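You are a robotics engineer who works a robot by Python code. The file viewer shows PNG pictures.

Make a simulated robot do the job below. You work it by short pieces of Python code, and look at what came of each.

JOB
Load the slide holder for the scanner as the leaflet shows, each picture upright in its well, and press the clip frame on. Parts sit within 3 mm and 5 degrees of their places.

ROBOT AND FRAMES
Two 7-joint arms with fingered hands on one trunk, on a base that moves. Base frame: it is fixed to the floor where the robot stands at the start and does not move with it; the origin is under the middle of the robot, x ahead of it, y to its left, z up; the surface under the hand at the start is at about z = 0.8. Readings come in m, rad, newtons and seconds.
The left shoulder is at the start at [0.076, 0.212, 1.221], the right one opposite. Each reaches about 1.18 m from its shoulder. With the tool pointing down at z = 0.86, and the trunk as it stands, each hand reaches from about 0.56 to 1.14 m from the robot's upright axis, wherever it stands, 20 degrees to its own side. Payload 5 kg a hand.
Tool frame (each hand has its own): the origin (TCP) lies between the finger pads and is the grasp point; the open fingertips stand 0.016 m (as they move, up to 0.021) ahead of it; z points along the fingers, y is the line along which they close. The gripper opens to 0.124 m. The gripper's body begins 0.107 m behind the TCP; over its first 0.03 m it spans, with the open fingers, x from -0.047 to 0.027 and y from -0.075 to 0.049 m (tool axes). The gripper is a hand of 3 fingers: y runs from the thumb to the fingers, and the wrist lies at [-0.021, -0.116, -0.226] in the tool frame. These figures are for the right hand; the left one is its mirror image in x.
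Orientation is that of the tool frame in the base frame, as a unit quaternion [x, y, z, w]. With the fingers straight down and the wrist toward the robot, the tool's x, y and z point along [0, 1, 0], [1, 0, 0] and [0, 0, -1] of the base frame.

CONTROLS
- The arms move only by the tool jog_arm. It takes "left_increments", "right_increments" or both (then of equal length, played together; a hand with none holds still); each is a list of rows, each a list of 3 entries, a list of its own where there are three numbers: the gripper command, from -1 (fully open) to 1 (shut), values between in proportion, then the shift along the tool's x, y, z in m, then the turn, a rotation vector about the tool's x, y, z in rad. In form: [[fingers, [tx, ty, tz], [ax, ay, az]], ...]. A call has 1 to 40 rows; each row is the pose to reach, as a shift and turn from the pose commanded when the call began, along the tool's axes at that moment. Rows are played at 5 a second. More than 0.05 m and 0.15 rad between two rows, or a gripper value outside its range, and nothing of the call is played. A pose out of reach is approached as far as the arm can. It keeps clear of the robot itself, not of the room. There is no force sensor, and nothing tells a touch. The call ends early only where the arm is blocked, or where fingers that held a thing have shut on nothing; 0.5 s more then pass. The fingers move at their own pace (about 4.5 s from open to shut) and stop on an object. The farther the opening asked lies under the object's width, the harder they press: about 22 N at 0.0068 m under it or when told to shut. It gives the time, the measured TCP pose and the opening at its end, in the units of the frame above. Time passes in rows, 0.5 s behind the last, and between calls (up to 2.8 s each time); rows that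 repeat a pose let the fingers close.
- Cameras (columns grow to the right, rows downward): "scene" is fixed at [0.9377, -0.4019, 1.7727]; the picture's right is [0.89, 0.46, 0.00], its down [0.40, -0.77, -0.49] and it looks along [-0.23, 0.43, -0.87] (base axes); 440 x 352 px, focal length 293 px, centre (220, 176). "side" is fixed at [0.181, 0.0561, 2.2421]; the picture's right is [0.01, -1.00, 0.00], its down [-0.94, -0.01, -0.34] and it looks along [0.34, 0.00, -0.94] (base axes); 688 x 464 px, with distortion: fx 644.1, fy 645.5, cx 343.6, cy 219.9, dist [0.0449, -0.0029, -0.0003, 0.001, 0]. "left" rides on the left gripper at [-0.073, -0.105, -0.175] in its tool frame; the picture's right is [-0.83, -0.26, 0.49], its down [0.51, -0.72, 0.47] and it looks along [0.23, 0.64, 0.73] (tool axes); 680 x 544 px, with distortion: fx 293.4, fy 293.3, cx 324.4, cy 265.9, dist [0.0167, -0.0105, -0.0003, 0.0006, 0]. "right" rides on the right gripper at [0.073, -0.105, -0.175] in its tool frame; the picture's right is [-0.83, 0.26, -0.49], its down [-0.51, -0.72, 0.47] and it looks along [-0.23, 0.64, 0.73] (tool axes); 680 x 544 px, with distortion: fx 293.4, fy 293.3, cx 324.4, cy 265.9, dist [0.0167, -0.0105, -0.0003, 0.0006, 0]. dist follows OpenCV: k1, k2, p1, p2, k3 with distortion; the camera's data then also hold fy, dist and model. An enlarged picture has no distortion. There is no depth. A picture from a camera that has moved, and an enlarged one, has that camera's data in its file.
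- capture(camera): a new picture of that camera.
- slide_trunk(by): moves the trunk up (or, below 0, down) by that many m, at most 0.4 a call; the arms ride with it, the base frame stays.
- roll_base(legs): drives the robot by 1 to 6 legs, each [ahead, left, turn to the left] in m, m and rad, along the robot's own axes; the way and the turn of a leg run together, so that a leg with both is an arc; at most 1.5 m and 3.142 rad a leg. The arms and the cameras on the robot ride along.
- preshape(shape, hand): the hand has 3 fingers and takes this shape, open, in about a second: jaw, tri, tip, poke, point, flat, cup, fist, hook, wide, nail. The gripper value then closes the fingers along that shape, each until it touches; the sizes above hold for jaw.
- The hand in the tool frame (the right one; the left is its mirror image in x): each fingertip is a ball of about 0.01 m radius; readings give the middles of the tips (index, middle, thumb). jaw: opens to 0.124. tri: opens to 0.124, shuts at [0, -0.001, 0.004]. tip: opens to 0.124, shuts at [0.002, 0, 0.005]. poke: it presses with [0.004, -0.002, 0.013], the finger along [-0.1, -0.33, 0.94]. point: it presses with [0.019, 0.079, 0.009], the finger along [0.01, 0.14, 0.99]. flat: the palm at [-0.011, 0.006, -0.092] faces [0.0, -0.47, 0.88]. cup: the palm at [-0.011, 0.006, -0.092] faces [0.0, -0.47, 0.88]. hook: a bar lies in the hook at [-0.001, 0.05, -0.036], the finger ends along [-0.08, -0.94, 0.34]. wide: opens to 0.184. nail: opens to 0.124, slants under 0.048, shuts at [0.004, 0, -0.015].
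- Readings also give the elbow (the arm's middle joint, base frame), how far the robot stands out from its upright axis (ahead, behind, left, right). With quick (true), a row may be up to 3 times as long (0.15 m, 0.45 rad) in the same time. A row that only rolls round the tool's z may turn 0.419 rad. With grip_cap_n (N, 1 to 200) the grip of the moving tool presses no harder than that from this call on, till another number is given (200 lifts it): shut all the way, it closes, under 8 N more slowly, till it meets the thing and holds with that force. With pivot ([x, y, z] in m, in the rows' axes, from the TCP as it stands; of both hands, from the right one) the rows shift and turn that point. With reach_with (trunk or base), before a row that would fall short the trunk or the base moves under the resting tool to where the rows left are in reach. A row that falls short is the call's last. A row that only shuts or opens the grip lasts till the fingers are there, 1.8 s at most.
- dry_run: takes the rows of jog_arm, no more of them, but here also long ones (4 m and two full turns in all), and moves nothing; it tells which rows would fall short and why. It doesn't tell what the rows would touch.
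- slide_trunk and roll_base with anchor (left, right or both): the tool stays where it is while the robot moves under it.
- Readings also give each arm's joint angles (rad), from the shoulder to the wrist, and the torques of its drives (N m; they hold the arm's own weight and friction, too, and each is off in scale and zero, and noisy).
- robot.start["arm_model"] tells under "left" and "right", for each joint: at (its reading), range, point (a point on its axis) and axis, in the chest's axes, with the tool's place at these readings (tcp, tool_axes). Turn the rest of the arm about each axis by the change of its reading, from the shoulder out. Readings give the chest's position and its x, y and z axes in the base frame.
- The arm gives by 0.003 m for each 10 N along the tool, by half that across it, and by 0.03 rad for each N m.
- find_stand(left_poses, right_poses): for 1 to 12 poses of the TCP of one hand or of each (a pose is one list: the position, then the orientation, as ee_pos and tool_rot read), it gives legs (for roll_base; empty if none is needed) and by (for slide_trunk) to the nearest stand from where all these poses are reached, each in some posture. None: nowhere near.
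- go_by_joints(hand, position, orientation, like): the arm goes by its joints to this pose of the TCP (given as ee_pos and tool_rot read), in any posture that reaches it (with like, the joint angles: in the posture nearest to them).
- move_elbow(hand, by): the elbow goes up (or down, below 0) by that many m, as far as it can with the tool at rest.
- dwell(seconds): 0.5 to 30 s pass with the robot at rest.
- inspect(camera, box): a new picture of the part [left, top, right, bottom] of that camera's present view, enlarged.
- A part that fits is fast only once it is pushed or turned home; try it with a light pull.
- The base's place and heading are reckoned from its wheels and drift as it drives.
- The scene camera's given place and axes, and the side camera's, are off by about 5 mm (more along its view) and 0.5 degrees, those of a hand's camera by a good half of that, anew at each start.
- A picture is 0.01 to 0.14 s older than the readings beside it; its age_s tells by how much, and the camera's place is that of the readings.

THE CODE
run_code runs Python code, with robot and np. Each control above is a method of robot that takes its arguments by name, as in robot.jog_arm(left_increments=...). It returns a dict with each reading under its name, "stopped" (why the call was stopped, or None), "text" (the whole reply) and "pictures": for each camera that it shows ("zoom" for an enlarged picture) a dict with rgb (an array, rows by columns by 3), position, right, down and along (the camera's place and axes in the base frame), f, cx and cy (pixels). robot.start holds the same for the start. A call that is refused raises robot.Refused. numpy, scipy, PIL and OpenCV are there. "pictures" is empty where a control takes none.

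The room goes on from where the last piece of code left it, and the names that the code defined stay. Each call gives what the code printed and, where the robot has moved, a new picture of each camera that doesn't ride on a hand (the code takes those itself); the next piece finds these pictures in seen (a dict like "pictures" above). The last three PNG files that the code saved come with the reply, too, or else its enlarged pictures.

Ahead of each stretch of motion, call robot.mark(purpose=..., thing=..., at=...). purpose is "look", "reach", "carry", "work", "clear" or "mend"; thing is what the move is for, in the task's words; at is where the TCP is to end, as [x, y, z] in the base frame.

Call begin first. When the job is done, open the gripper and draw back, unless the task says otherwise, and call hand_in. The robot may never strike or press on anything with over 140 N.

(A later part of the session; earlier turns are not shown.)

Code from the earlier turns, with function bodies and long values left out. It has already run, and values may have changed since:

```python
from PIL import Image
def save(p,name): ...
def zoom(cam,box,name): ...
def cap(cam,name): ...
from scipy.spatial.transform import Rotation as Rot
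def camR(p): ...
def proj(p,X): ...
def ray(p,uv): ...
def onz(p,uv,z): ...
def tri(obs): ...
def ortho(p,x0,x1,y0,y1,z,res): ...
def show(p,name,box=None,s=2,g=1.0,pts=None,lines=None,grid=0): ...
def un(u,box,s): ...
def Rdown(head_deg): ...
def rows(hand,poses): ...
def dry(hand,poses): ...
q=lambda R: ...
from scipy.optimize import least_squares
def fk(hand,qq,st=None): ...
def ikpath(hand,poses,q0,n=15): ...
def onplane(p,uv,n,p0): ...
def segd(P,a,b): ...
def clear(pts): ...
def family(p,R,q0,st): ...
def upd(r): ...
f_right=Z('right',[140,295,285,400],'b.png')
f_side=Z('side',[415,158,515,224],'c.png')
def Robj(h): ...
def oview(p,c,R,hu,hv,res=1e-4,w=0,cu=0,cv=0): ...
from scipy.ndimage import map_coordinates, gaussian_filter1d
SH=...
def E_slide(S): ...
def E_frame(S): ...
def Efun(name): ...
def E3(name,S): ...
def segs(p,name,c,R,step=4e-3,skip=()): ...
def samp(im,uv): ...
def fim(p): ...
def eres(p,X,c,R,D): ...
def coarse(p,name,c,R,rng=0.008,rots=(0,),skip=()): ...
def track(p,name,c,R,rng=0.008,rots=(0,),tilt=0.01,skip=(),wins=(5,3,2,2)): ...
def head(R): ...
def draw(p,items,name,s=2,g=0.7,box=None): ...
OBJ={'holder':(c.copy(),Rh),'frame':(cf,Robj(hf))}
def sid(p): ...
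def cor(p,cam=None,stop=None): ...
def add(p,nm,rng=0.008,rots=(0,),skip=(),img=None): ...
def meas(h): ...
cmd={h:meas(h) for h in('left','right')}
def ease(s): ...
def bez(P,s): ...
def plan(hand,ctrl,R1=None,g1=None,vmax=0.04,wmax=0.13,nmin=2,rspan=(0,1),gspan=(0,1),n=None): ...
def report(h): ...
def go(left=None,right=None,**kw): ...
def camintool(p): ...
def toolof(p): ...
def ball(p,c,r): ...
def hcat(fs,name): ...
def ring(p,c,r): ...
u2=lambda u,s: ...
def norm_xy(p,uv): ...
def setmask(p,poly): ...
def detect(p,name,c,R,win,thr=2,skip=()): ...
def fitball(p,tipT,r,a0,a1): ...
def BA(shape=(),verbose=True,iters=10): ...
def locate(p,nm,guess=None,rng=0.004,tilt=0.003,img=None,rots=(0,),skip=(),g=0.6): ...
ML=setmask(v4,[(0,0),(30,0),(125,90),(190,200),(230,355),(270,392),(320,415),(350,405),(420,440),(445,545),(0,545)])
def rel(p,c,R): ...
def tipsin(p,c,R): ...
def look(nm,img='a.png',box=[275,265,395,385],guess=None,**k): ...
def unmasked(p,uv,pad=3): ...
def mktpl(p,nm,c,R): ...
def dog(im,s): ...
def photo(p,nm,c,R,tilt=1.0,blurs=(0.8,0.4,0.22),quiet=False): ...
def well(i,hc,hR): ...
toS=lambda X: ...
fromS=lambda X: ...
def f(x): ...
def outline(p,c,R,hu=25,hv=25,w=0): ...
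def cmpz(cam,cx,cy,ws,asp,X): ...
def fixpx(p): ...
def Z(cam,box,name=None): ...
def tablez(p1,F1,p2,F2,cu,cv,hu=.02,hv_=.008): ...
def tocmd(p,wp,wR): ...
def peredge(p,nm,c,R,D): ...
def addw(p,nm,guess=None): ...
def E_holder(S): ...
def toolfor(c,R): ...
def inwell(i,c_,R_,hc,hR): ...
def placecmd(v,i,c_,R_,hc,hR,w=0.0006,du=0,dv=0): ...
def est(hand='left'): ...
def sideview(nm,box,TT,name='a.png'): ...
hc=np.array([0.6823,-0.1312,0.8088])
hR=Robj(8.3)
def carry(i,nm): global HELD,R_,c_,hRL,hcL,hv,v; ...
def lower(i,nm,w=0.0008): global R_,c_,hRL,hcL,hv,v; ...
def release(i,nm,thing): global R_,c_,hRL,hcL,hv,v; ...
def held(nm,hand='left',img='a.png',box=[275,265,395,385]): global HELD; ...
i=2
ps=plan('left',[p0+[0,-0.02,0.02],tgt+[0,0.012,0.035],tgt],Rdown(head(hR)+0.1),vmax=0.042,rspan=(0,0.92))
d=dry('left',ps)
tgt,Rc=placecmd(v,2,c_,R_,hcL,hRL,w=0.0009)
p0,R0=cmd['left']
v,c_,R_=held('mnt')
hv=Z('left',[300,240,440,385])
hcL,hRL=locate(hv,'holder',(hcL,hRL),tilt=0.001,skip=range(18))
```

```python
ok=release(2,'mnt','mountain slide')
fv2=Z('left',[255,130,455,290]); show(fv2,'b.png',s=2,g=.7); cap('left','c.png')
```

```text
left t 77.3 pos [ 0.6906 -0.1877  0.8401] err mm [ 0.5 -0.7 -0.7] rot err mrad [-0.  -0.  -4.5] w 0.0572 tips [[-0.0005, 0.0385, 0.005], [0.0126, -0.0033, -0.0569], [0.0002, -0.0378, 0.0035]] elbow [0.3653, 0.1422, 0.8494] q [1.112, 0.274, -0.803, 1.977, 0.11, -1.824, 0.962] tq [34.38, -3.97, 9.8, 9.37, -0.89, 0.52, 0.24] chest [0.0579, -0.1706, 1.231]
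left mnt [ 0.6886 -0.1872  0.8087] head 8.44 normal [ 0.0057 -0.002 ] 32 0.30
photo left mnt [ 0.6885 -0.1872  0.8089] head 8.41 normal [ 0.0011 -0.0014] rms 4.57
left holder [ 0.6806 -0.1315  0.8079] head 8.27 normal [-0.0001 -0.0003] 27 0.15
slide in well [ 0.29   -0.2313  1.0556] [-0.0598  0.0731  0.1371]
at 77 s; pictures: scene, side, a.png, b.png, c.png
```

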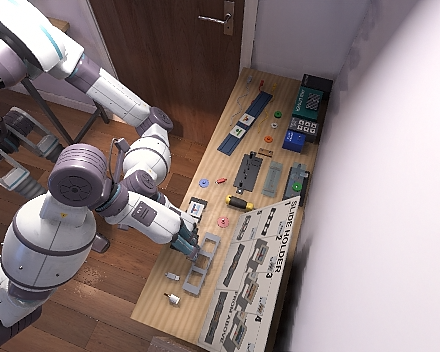

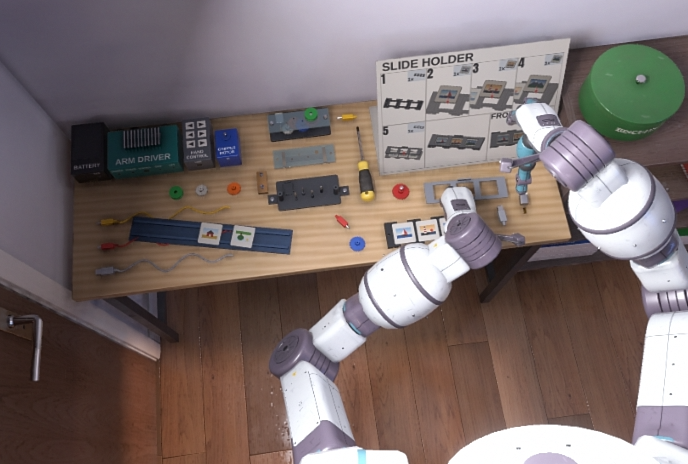

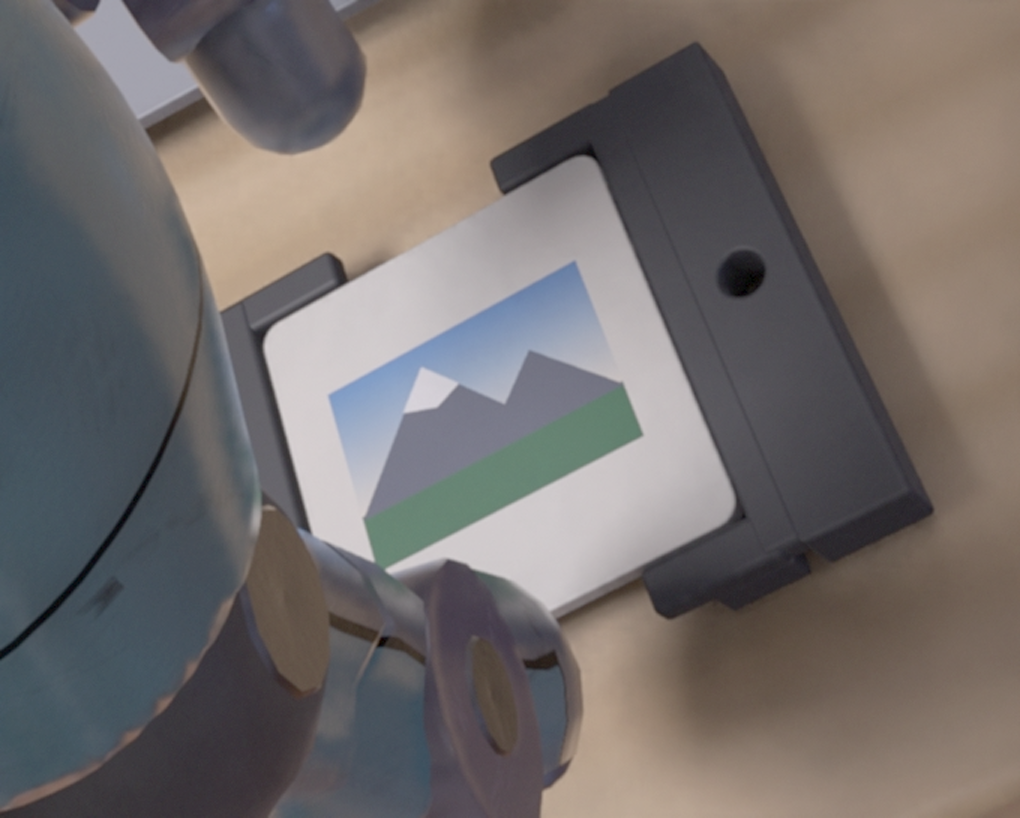

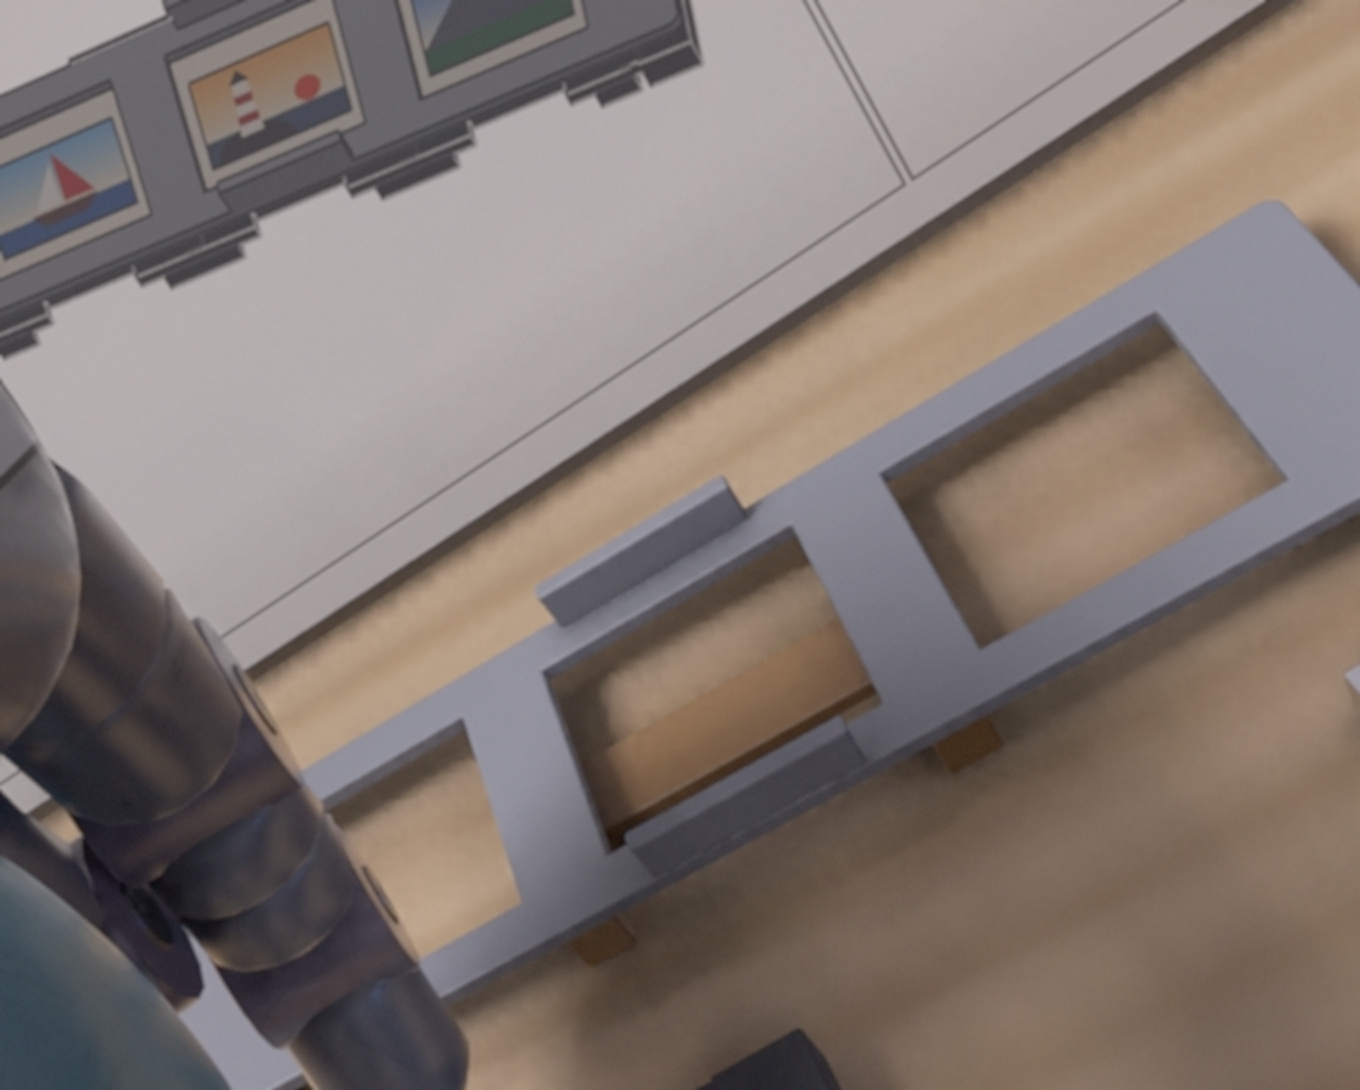

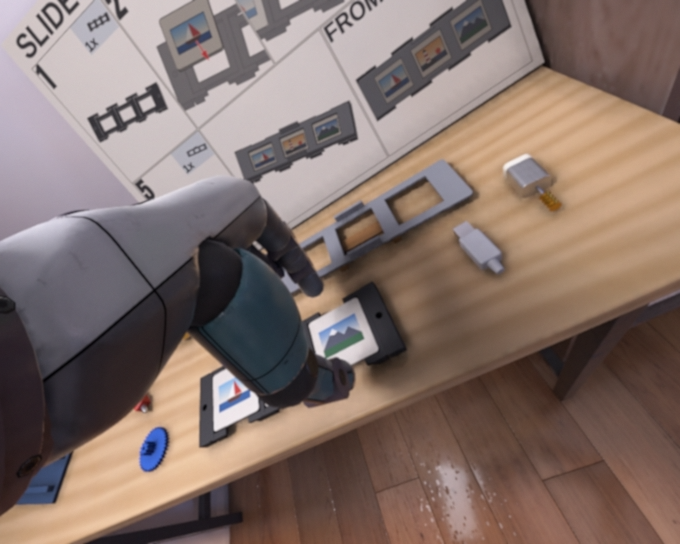

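```python
fc_,fR_=locate(fv2,'frame',tilt=0.001)
fS=locate(f_side,'frame',tilt=.0005); fRt=locate(f_right,'frame',tilt=.0005)
def trif(obs):
    A=np.zeros((3,3));b=np.zeros(3)
    for p,F,uv in obs:
        pc=cor(p); r=ray(pc,uv)[0]@F[1]; M=np.eye(3)-np.outer(r,r); A+=M; b+=M@((pc['position']-F[0])@F[1])
    return 1000*np.linalg.solve(A,b)
b1=[220,150,480,400]; b2=[230,110,480,330]
print('far tab top right far',trif([(fv2,(fc_,fR_),u2((723,477),2)),(f_right,fRt,un((1116,300),b1,5)),(f_side,fS,un((783,141),b2,5))]))
print('near tab top left near',trif([(fv2,(fc_,fR_),u2((631,849),2)),(f_right,fRt,un((333,888),b1,5)),(f_side,fS,un((444,891),b2,5))]))
print('leaflet edge v',1000*(onz(cor(fv2),[u2((250,668),2),u2((1255,0),2)],0.804)-fc_)@fR_)
fc,fR=OBJ['frame']; tgt=fc+fR@np.array([-0.0006,-0.0007,0]); tgt[2]=0.840; p0=cmd['left'][0]
pl_=plan('left',[p0+[0.005,0,0.012],tgt+[-0.005,0,0.014],tgt],Rdown(head(fR)+0.2),-0.02,n=9)
pr_=plan('right',[cmd['right'][0]+[-0.01,-0.14,0]],n=7); pr_+=pr_[-1:]*2
d=robot.dry_run(left_increments=rows('left',pl_),right_increments=rows('right',pr_)); print(d['text'])
```

```text
left frame [ 0.7824 -0.2252  0.8104] head 5.56 normal [ 0.0034 -0.0005] 119 0.40
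side frame [ 0.7843 -0.2247  0.8119] head 5.52 normal [-0.0001 -0.    ] 180 0.21
right frame [ 0.7844 -0.2256  0.8117] head 5.52 normal [0.0001 0.0003] 180 0.17
far tab top right far [15.9234 27.147   7.2946]
near tab top left near [-15.7707 -26.7168   7.8264]
leaflet edge v [[-70.8987  62.7616  -6.2312]
 [115.8855  72.2396  -6.0541]]
every row is in reach
left fingertips at the last pose, as now bent (base frame): [[0.822, -0.221, 0.836], [0.779, -0.213, 0.897], [0.745, -0.229, 0.837]]
right fingertips at the last pose, as now bent (base frame): [[0.794, -0.401, 1.115], [0.795, -0.426, 1.114], [0.651, -0.41, 1.117]]
at 77 s; pictures: scene, side
```

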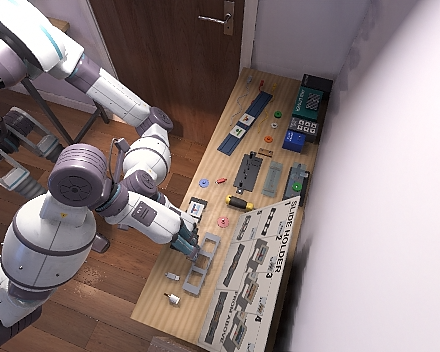

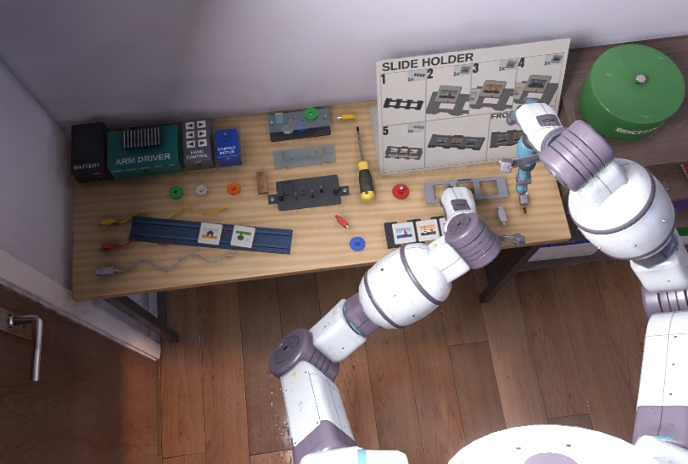

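```python
robot.mark(purpose='reach',thing='clip frame',at=[float(tgt[0]),float(tgt[1]),0.819])
r=go(left=pl_,right=pr_)
full=cap('left','b.png')
fa=Z('left',[270,190,500,384]); fb=Z('left',[130,330,300,466]); show(fa,'a.png',s=1.5,g=.7); show(fb,'c.png',s=1.5,g=.7)
```

```text
left t 79.4 pos [ 0.783  -0.2245  0.8383] err mm [-0.8 -0.3 -1.7] rot err mrad [-1.6  4.2  2.1] w 0.062 tips [[-0.0001, 0.0405, 0.0046], [0.0126, -0.0033, -0.0569], [0.0005, -0.0418, 0.0038]] elbow [0.4197, 0.1094, 0.8932] q [1.253, 0.197, -0.829, 1.695, 0.178, -1.672, 0.916] tq [41.04, -6.51, 11.08, 10.91, -1.08, 0.73, 0.26] chest [0.0578, -0.1707, 1.2312]
right t 79.4 pos [ 0.7228 -0.4093  1.1198] err mm [ 0.2 -0.2  0.4] rot err mrad [0. 0. 0.] w 0.1237 tips [[0.009, 0.0707, 0.0037], [-0.0156, 0.0726, 0.0048], [-0.0003, -0.0723, 0.0024]] elbow [0.387, -0.7266, 1.0985] q [1.611, 0.85, -0.688, 2.03, 0.96, -1.763, 0.808] tq [33.26, 9.65, 15.24, 4.56, -1.08, 0.73, 0.86] chest [0.0578, -0.1707, 1.2312]
at 79 s; pictures: scene, side, b.png, a.png, c.png
```

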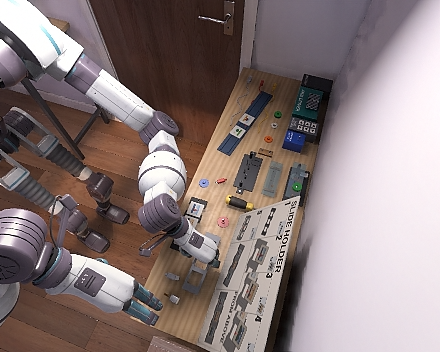

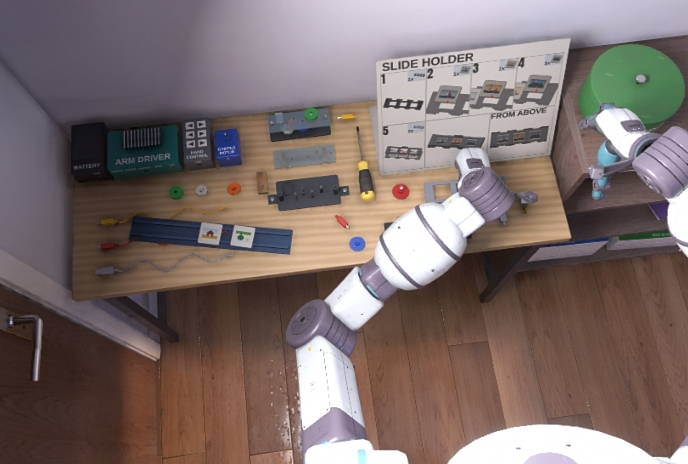

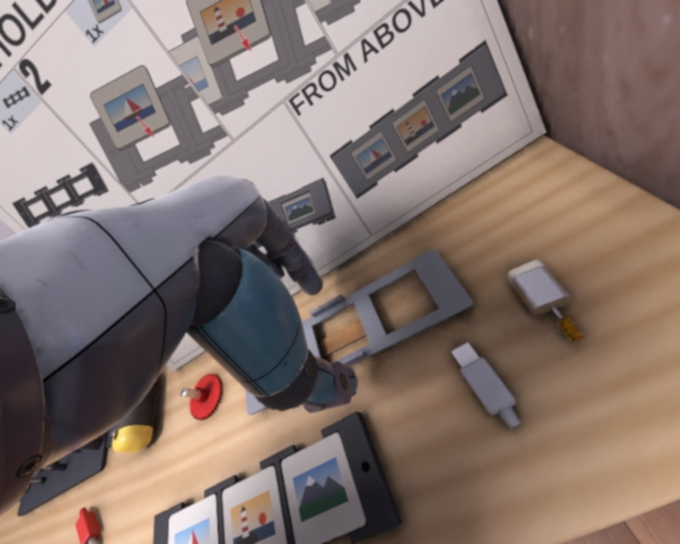

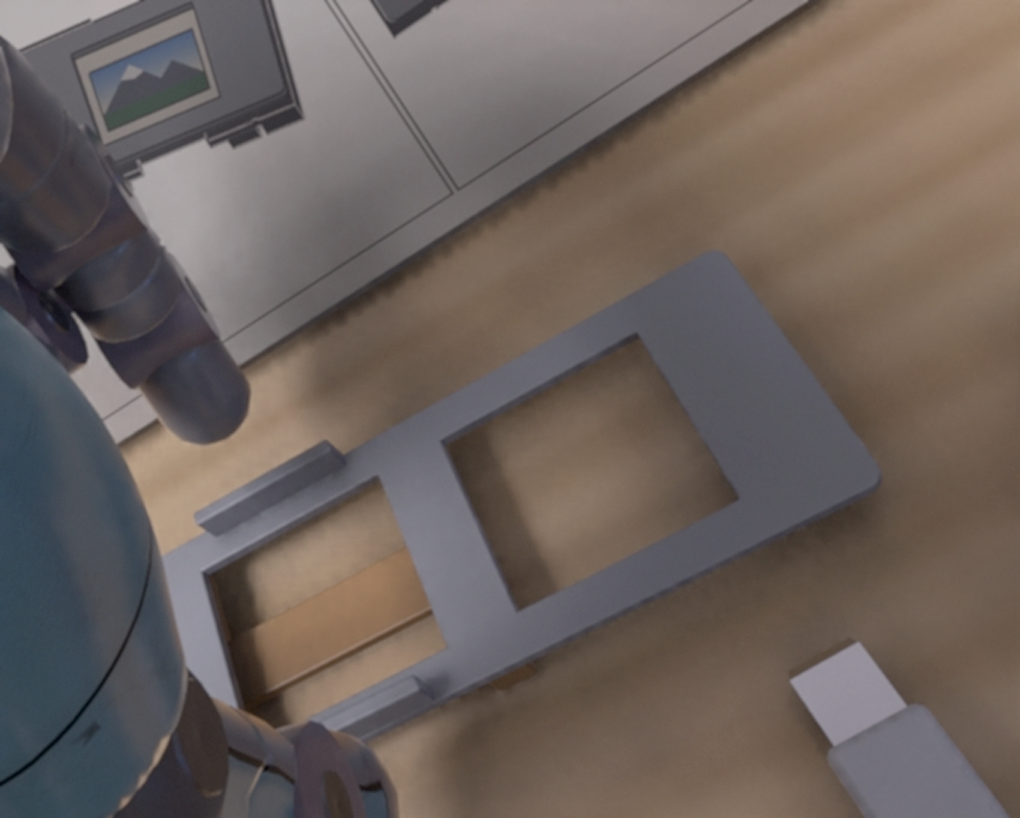

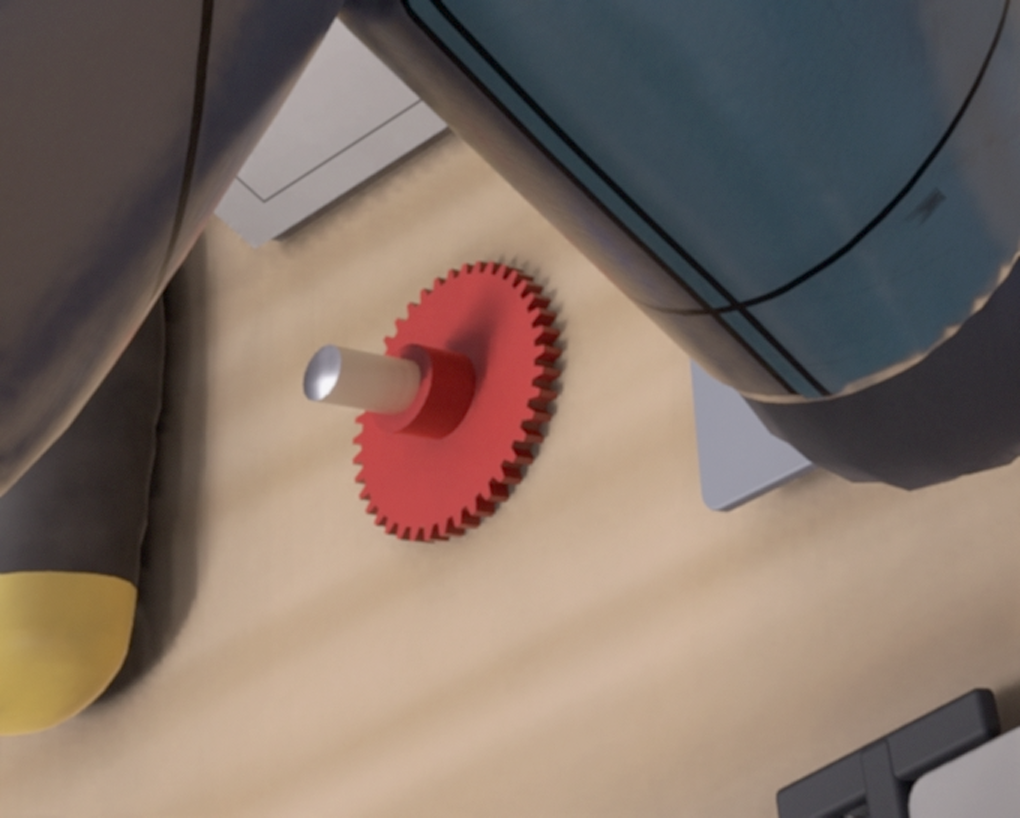

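```python
def npoly(pts): return ((np.array(pts,float)-[324.4,265.9])/293.4).astype(np.float32)
MH=[npoly([(0,234),(70,208),(150,196),(215,171),(257,179),(293,226),(327,282),(326,298),(316,305),(304,301),(296,294),(304,320),(310,344),(328,354),(340,353),(353,361),(360,380),(352,404),(310,415),(275,410),(253,399),(190,337),(157,382),(102,443),(0,520)])]
def E_frame(S):
    E=[]
    for i in(-1,0,1):
        c=i*S['fp']
        for s in(-1,1): E+=[((c-18,s*S['fv']),(c+18,s*S['fv']),(0,-s),0,-S['ft']),((c+s*S['fu'],-16),(c+s*S['fu'],16),(-s,0),0,-S['ft'])]
    for s in(-1,1):
        E+=[((s*S['fl'],-23),(s*S['fl'],23),(s,0),0,-S['ft']),((-94,s*S['fw']),(-35,s*S['fw']),(0,s),0,-S['ft']),((35,s*S['fw']),(94,s*S['fw']),(0,s),0,-S['ft'])]
    return E
GF={'frame':lambda g3,i,k:(g3[:,0]-g3[:,2])*2}
def _detect(p,name,c,R,win,thr=4,skip=()):
    im=fim(p); Hh,Ww=im.shape[:2]; out=[]
    ts=np.arange(-win-2,win+2.01,0.25)
    for i,k,a,b,n in segs(p,name,c,R,skip=skip):
        ua,ub=proj(p,np.array([a,b])@R.T+c); m=(ua+ub)/2
        if min(m[0],m[1],Ww-1-m[0],Hh-1-m[1])<win+3: continue
        t=(ub-ua)/np.linalg.norm(ub-ua); nn=np.array([-t[1],t[0]])
        if n is not None and (proj(p,((a+b)/2+np.r_[n,0]*1e-3)@R.T+c)[0]-m)@nn<0: nn=-nn
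        uv=ua+np.linspace(0,1,9)[:,None,None]*(ub-ua)+ts[None,:,None]*nn
        g3=gaussian_filter1d(samp(im,uv).mean(0),2,axis=0,order=1)*4
        if name in GF: g=GF[name](g3,i,k)
        elif name.startswith('holder'): g=g3[:,0]*1.5
        elif n is not None: g=-g3[:,2]-g3[:,1]*.7
        else: g=np.linalg.norm(g3,axis=1)
        j=8+np.argmax(g[8:-8])
        if g[j]<thr or g[j-1]>g[j] or g[j+1]>g[j]: continue
        off=ts[j]+0.25*0.5*(g[j-1]-g[j+1])/(g[j-1]-2*g[j]+g[j+1]-1e-9)
        out.append((i,k,*(m+off*nn),g[j]))
    return np.array(out).reshape(-1,5)
def trackm(Ps,name,c,R,rng=0.004,tilt=0.002,skip=(),wins=(6,4,3,2),shape=()):
    for p in Ps: fim(p)
    Pc=[cor(p) for p in Ps]
    if rng: c,R=coarse(Pc[0],name,c,R,rng,(0,),skip)
    c0,R0=c,R; x=np.zeros(6+len(shape)); S0_=dict(SH)
    for win in wins:
        Ds=[detect(p,name,c,R,win,skip=skip) for p in Pc]
        def f(x):
            X=E3(name,{**S0_,**{k:S0_[k]+x[6+j] for j,k in enumerate(shape)}}); R2=Rot.from_rotvec(x[3:6]).as_matrix()@R0
            return np.r_[np.concatenate([eres(p,X,c0+x[:3],R2,D) for p,D in zip(Pc,Ds) if len(D)]),x[:3]/0.02*.4,R2[:2,2]/tilt*.8,x[6:]]
        r=least_squares(f,x,loss='soft_l1',f_scale=0.4,x_scale=[1e-3]*3+[1e-2]*3+[1]*len(shape)); x=r.x
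        c,R=c0+x[:3],Rot.from_rotvec(x[3:6]).as_matrix()@R0
        for j,k in enumerate(shape): SH[k]=S0_[k]+x[6+j]
    print(Ps[0]['cam'],name,c,'head %.2f'%head(R),'normal',R[:2,2],[len(D) for D in Ds],'%.2f'%r.fun.std(),{k:round(float(SH[k]),2) for k in shape})
    return c,R,Ds
def ZM(box): p=Z('left',box); p['mask']=MH; return p
fa['mask']=MH; fb['mask']=MH
F1=ZM([365,245,485,345]); F2=ZM([295,280,415,376]); F3=ZM([200,360,320,456])
SH.update(fu=21,fv=19,fl=98,fw=27)
fc_,fR_,Ds=trackm([F1,F2,F3],'frame',*OBJ['frame'],skip=(4,),shape=('ft','fw','fv')); cur=tipsin(F1,fc_,fR_)
draw(cor(F1),[('frame',fc_,fR_,Ds[0])],'a.png',s=1.5)
H1=ZM([250,400,430,544]); H2=ZM([130,430,272,544])
hc_,hR_,Dh=trackm([H1,H2],'holder',hc,hR,skip=range(18)); draw(cor(H1),[('holder',hc_,hR_,Dh[0])],'b.png',s=1.5)
c_,R_=photo(H1,'mnt',well(2,hc_,hR_)+[0,0,.0005],hR_); inwell(2,c_,R_,hc_,hR_)
show(F3,'c.png',s=1.5,g=.7,pts=Ds[2][:,2:4])
```

```text
left frame [ 0.7838 -0.225   0.8106] head 5.53 normal [-0.0001 -0.0002] [78, 48, 8] 0.14 {'ft': 2.5, 'fw': 26.92, 'fv': 19.06}
  tcp in obj mm [-0.42 -1.33 28.29] tips [[-0.6, 39.1, 23.5], [-13.1, -4.4, 85.2], [-0.6, -43.2, 24.7]] yaw diff 0.38
left holder [ 0.6816 -0.1312  0.808 ] head 8.32 normal [-0.     -0.0011] [30, 17] 0.29 {}
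photo left mnt [ 0.6895 -0.1872  0.8094] head 8.45 normal [0.001 0.002] rms 12.70
slide in well [ 0.5563 -0.2673  1.4231] [-0.0851 -0.167   0.1329]
at 79 s; pictures: a.png, b.png, c.png
```

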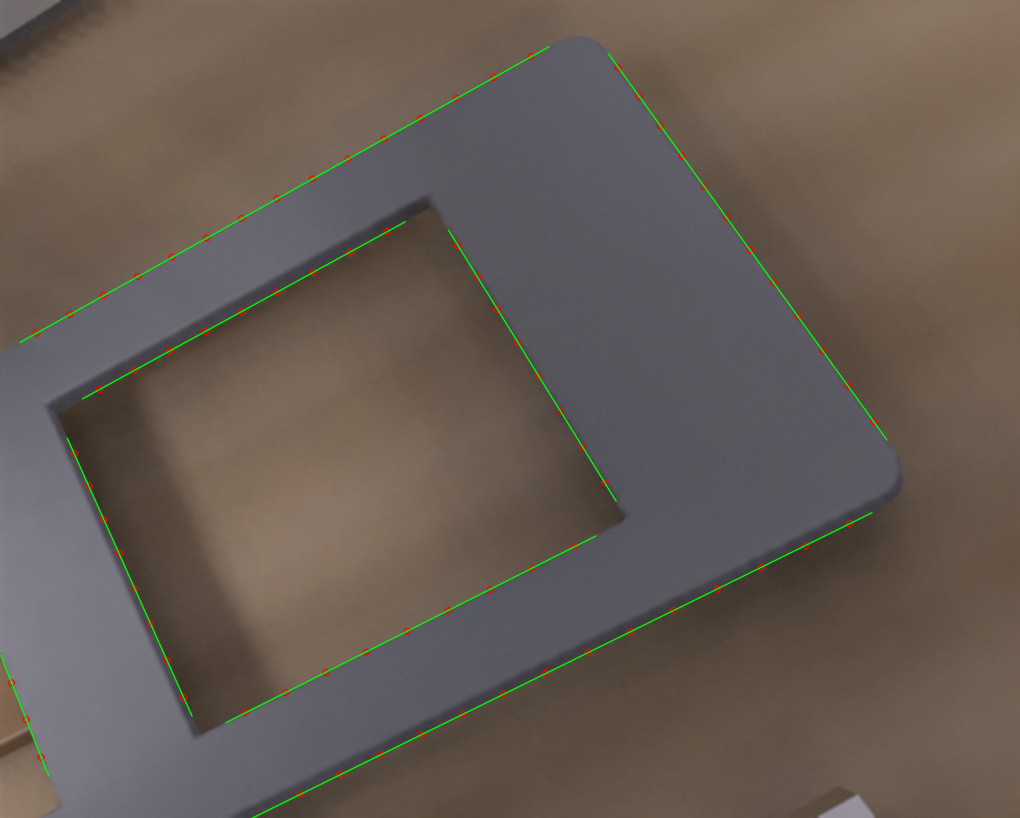

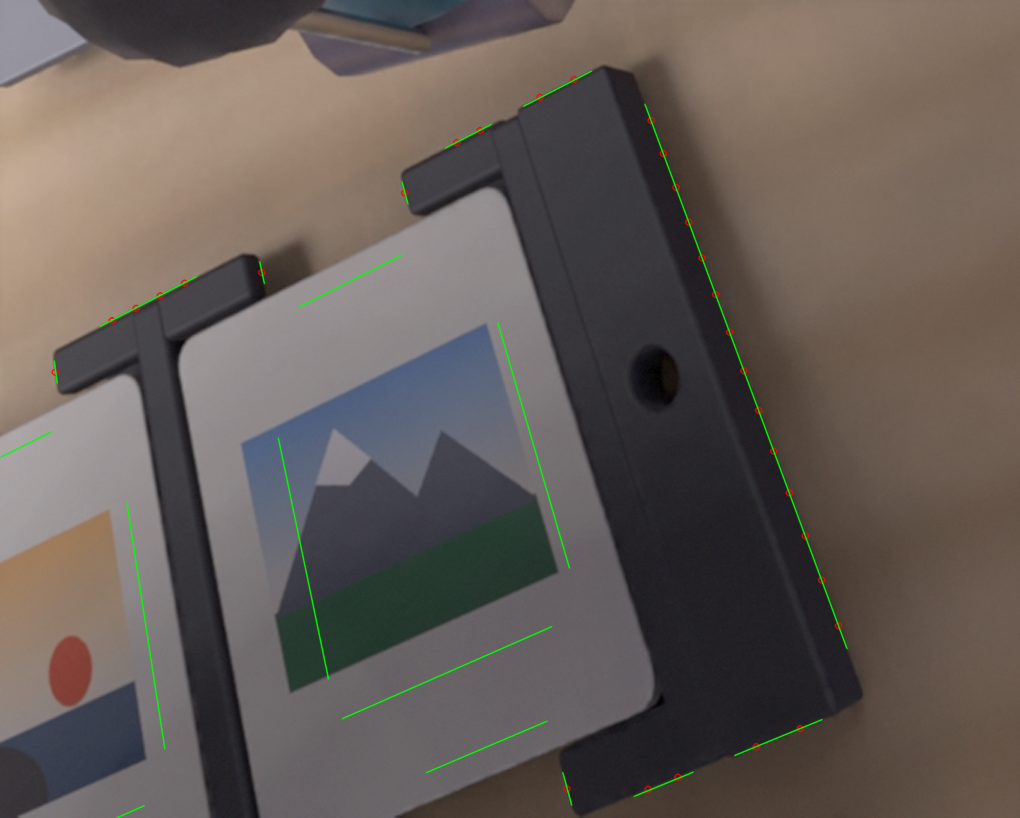

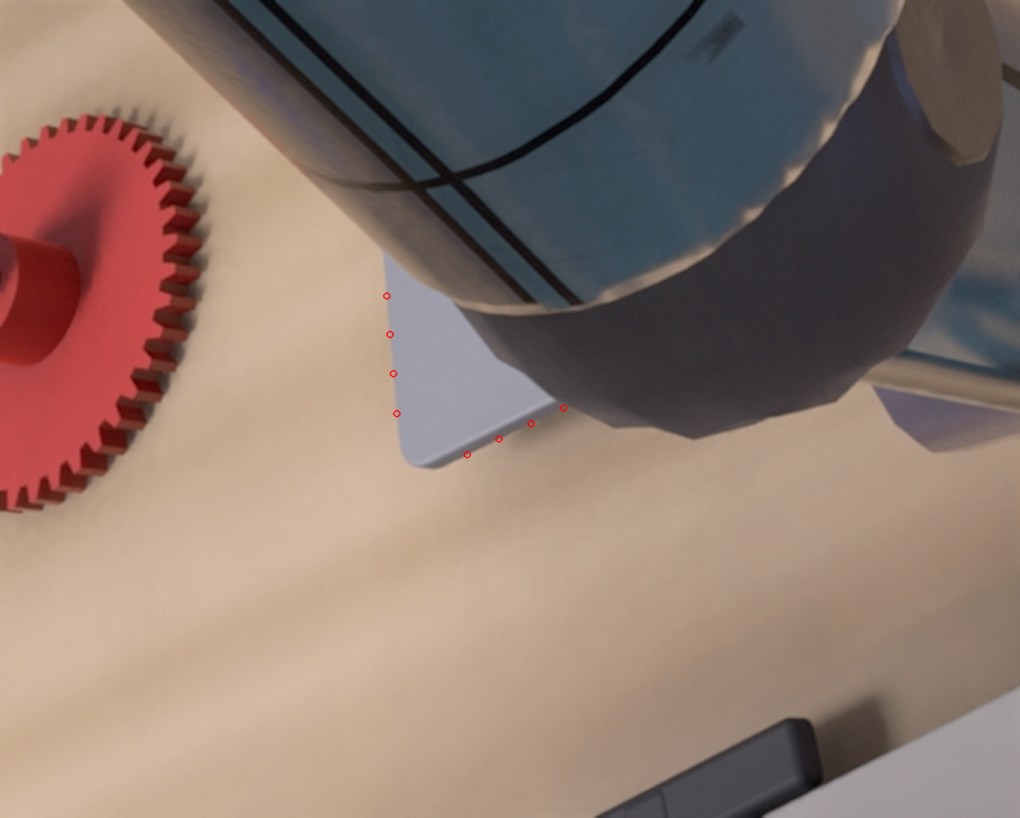

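```python
def frameview(guess,tilt=0.002,img='a.png',skip=(4,),rng=0.003):
    global F1,F2,F3
    F1=ZM([360,228,480,328]); F2=ZM([290,268,410,364]); F3=ZM([190,350,310,446])
    c,R,Ds=trackm([F1,F2,F3],'frame',*guess,skip=skip,tilt=tilt,rng=rng); cur=tipsin(F1,c,R)
    if img:
        for j,(p,D) in enumerate(zip((F3,F2,F1),Ds[::-1])): draw(cor(p),[('frame',c,R,D)],'/tmp/%d.png'%j,s=1)
        Image.fromarray(np.hstack([np.array(Image.open('/tmp/%d.png'%j)) for j in range(3)])).save(img)
    return c,R,cur
H1s,H2s=H1,H2; hc2,hR2=hc_,hR_
tp,tR=toolof(F1); dR=Rot.from_euler('z',head(fR_)+0.2-head(tR),degrees=True).as_matrix()
tgt,Rc=tocmd(F1,fc_+fR_@np.array([-0.0002,-0.0006,0.0082]),dR@tR); print(tgt)
r=go(left=plan('left',[tgt+[0,0,0.008],tgt],Rc,n=5),grip_cap_n=6)
fc_,fR_,cur=frameview((fc_,fR_))
```

```text
[ 0.7845 -0.2244  0.8199]
left t 80.7 pos [ 0.7843 -0.2254  0.8198] err mm [-0.2 -1.  -0.1] rot err mrad [-0.3  5.6 -4.7] w 0.062 tips [[-0.0001, 0.0405, 0.0046], [0.0126, -0.0033, -0.0569], [0.0005, -0.0418, 0.0038]] elbow [0.4109, 0.1134, 0.8869] q [1.234, 0.201, -0.836, 1.679, 0.168, -1.635, 0.913] tq [39.99, -5.82, 11.01, 10.57, -1.16, 0.58, 0.4] chest [0.0579, -0.1707, 1.2312]
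left frame [ 0.7838 -0.2258  0.8106] head 5.49 normal [-0.0015 -0.0024] [71, 44, 13] 0.17 {}
  tcp in obj mm [-0.08 -0.86  8.69] tips [[0.1, 39.6, 3.9], [-12.8, -3.9, 65.6], [-0.7, -42.7, 5.1]] yaw diff -0.13
at 81 s; pictures: scene, side, 0.png, 1.png, 2.png
```

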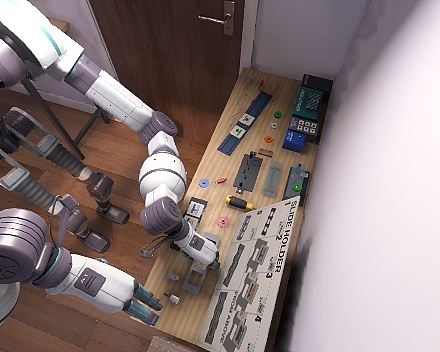

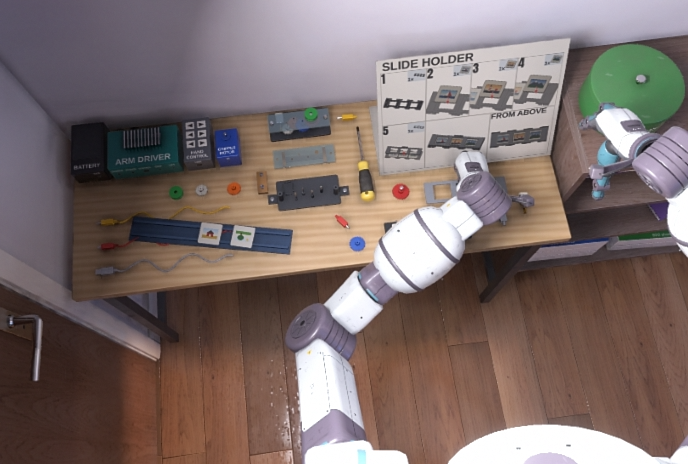

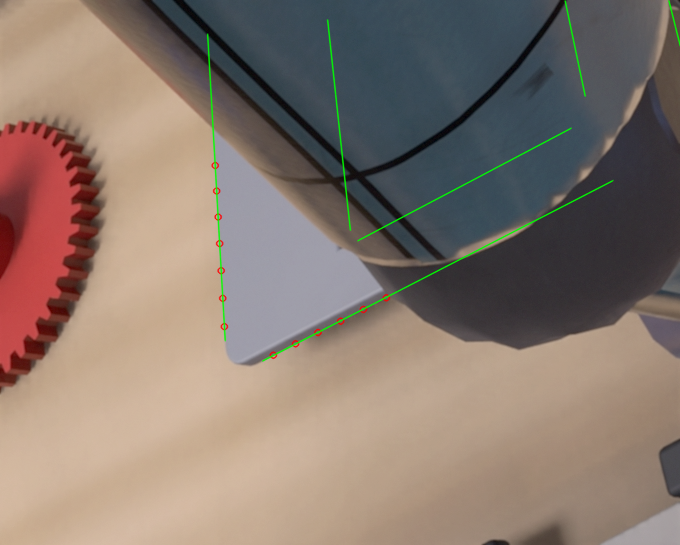

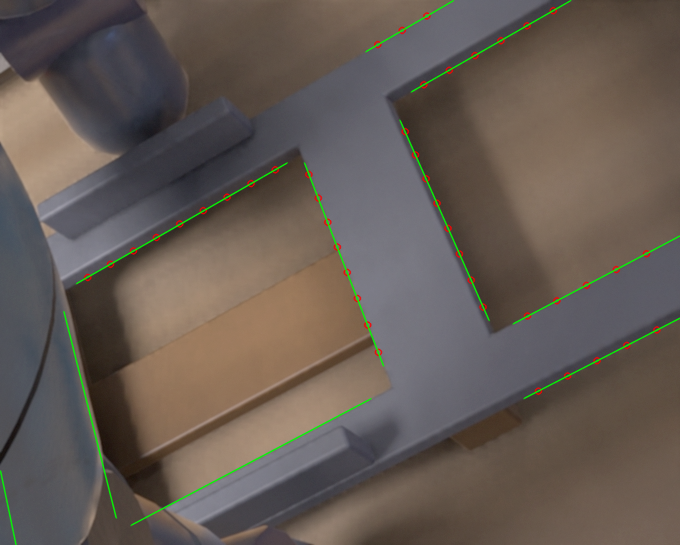

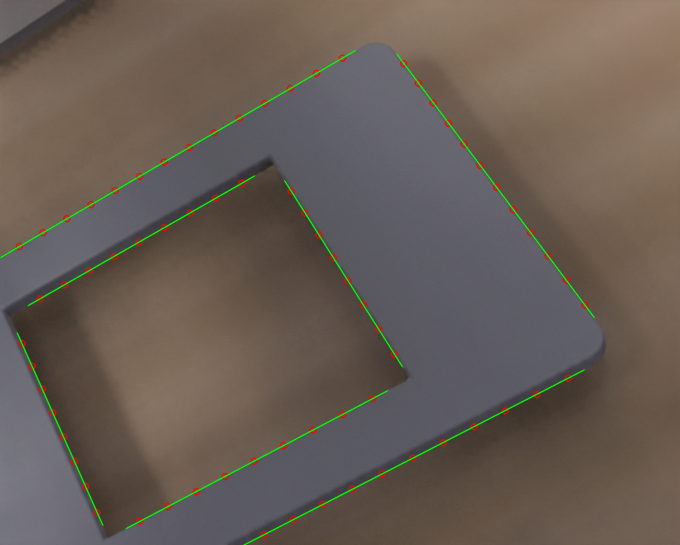

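```python
def drawarr(p,items,s=1,g=.7,box=None):
    import io
    b=io.BytesIO(); b.name='x.bmp'; draw(p,items,b,s=s,g=g,box=box); b.seek(0); return np.array(Image.open(b))
def frameview(guess,tilt=0.002,img='a.png',skip=(4,),rng=0.003):
    global F1,F2,F3
    F1=ZM([360,228,480,328]); F2=ZM([290,268,410,364]); F3=ZM([190,350,310,446])
    c,R,Ds=trackm([F1,F2,F3],'frame',*guess,skip=skip,tilt=tilt,rng=rng); cur=tipsin(F1,c,R)
    if img: Image.fromarray(np.hstack([drawarr(cor(p),[('frame',c,R,D)]) for p,D in zip((F3,F2,F1),Ds[::-1])])).save(img)
    return c,R,cur
p0,R0=cmd['left']; p1=p0+[0.0003,0,-0.0007]
r=go(left=[(0.04,p1,R0)]+[(0.24,p1,R0)]*3,grip_cap_n=5)
fc_,fR_,cur=frameview((fc_,fR_),tilt=1)
```

```text
left t 82.4 pos [ 0.7847 -0.2264  0.8183] err mm [-0.1 -2.  -0.9] rot err mrad [-3.1  5.5 -4.7] w 0.0518 tips [[0.0001, 0.0341, 0.0042], [0.0125, -0.0045, -0.067], [-0.0004, -0.036, 0.0027]] elbow [0.4109, 0.1134, 0.8869] q [1.232, 0.201, -0.836, 1.679, 0.168, -1.632, 0.915] tq [40.84, -5.02, 11.42, 11.5, -0.97, 0.59, 0.19] chest [0.0578, -0.1707, 1.2312]
left frame [ 0.7841 -0.2255  0.8115] head 5.48 normal [-0.0016  0.0009] [71, 44, 14] 0.13 {}
  tcp in obj mm [-0.35 -0.22  7.51] tips [[-0.4, 33.9, 3.1], [-12.9, -4.3, 74.5], [-0.0, -36.2, 5.0]] yaw diff -0.14
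at 82 s; pictures: scene, side
```

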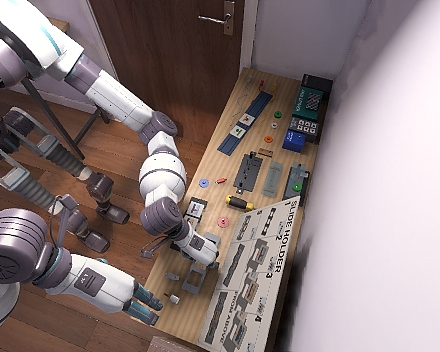

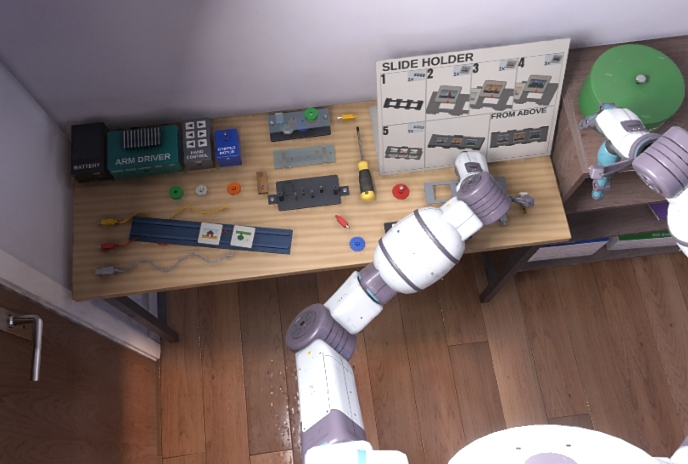

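```python
HELD=rel(F1,fc_,fR_); p0,R0=cmd['left']
robot.mark(purpose='carry',thing='clip frame',at=[0.682,-0.131,0.82])
r=go(left=[(0.24,p0+[0,0,h],R0) for h in(.001,.005,.014)])
def fguess():
    p=Z('left',[300,260,420,356]); tp,tR=toolof(p); return tp+tR@HELD[0],tR@HELD[1]
fc_,fR_,cur=frameview(fguess(),tilt=1,img=None); HELD=rel(F1,fc_,fR_)
assert cur[2]<0.0085 and np.abs(fR_[:2,2]).max()<0.03
tgt,Rc=tocmd(F1,*toolfor(np.array([0.6818,-0.1313,0.8086+0.0165]),Robj(8.31))); p0=cmd['left'][0]; print(tgt)
ps=plan('left',[p0+[-0.015,0.005,0.016],tgt+[0.004,-0.004,0.016],tgt],Rc,n=11); d=dry('left',ps)
assert 'every row is in reach' in d['text']
r=go(left=ps)
cap('left','b.png'); g_=fguess()
F1=ZM([360,228,480,338]); F2=ZM([290,278,410,374]); F3=ZM([190,350,310,446])
Image.fromarray(np.hstack([drawarr(cor(p),[('frame',*g_,None)]) for p in(F3,F2,F1)])).save('a.png')
sc1=Z('scene',[150,205,224,264]); show(sc1,'c.png',s=3,g=.6)
```

```text
left t 83.5 pos [ 0.7839 -0.2259  0.8328] err mm [-0.9 -1.5 -0.4] rot err mrad [-3.1  5.5 -4.7] w 0.0504 tips [[0.0001, 0.0341, 0.0042], [0.0131, -0.0044, -0.0672], [-0.0001, -0.0361, 0.0044]] elbow [0.417, 0.1074, 0.8894] q [1.243, 0.197, -0.827, 1.689, 0.175, -1.655, 0.908] tq [41.98, -6.1, 10.59, 10.56, -1.05, 0.46, 0.28] chest [0.0578, -0.1707, 1.2312]
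left frame [ 0.7839 -0.2254  0.8235] head 5.34 normal [-0.0141  0.0001] [71, 44, 14] 0.15 {}
  tcp in obj mm [-0.29 -0.22  7.86] tips [[-0.4, 33.8, 3.0], [-13.5, -3.4, 75.1], [-0.2, -36.4, 4.1]] yaw diff -0.00
[ 0.6828 -0.1303  0.8348]
every row is in reach
left fingertips at the last pose, as now bent (base frame): [[0.717, -0.126, 0.83], [0.678, -0.119, 0.903], [0.648, -0.136, 0.831]]
left t 85.9 pos [ 0.6814 -0.1312  0.8339] err mm [-1.4 -0.9 -0.9] rot err mrad [-0.4 -0.  -4.1] w 0.0504 tips [[0.0001, 0.0341, 0.0042], [0.0131, -0.0044, -0.0672], [-0.0001, -0.0361, 0.0044]] elbow [0.3492, 0.1959, 0.8577] q [1.087, 0.391, -0.766, 2.039, 0.195, -1.796, 0.958] tq [34.1, 0.52, 9.57, 9.07, -1.08, 0.39, 0.19] chest [0.0587, -0.1713, 1.23]
at 86 s; pictures: scene, side, b.png, c.png
```

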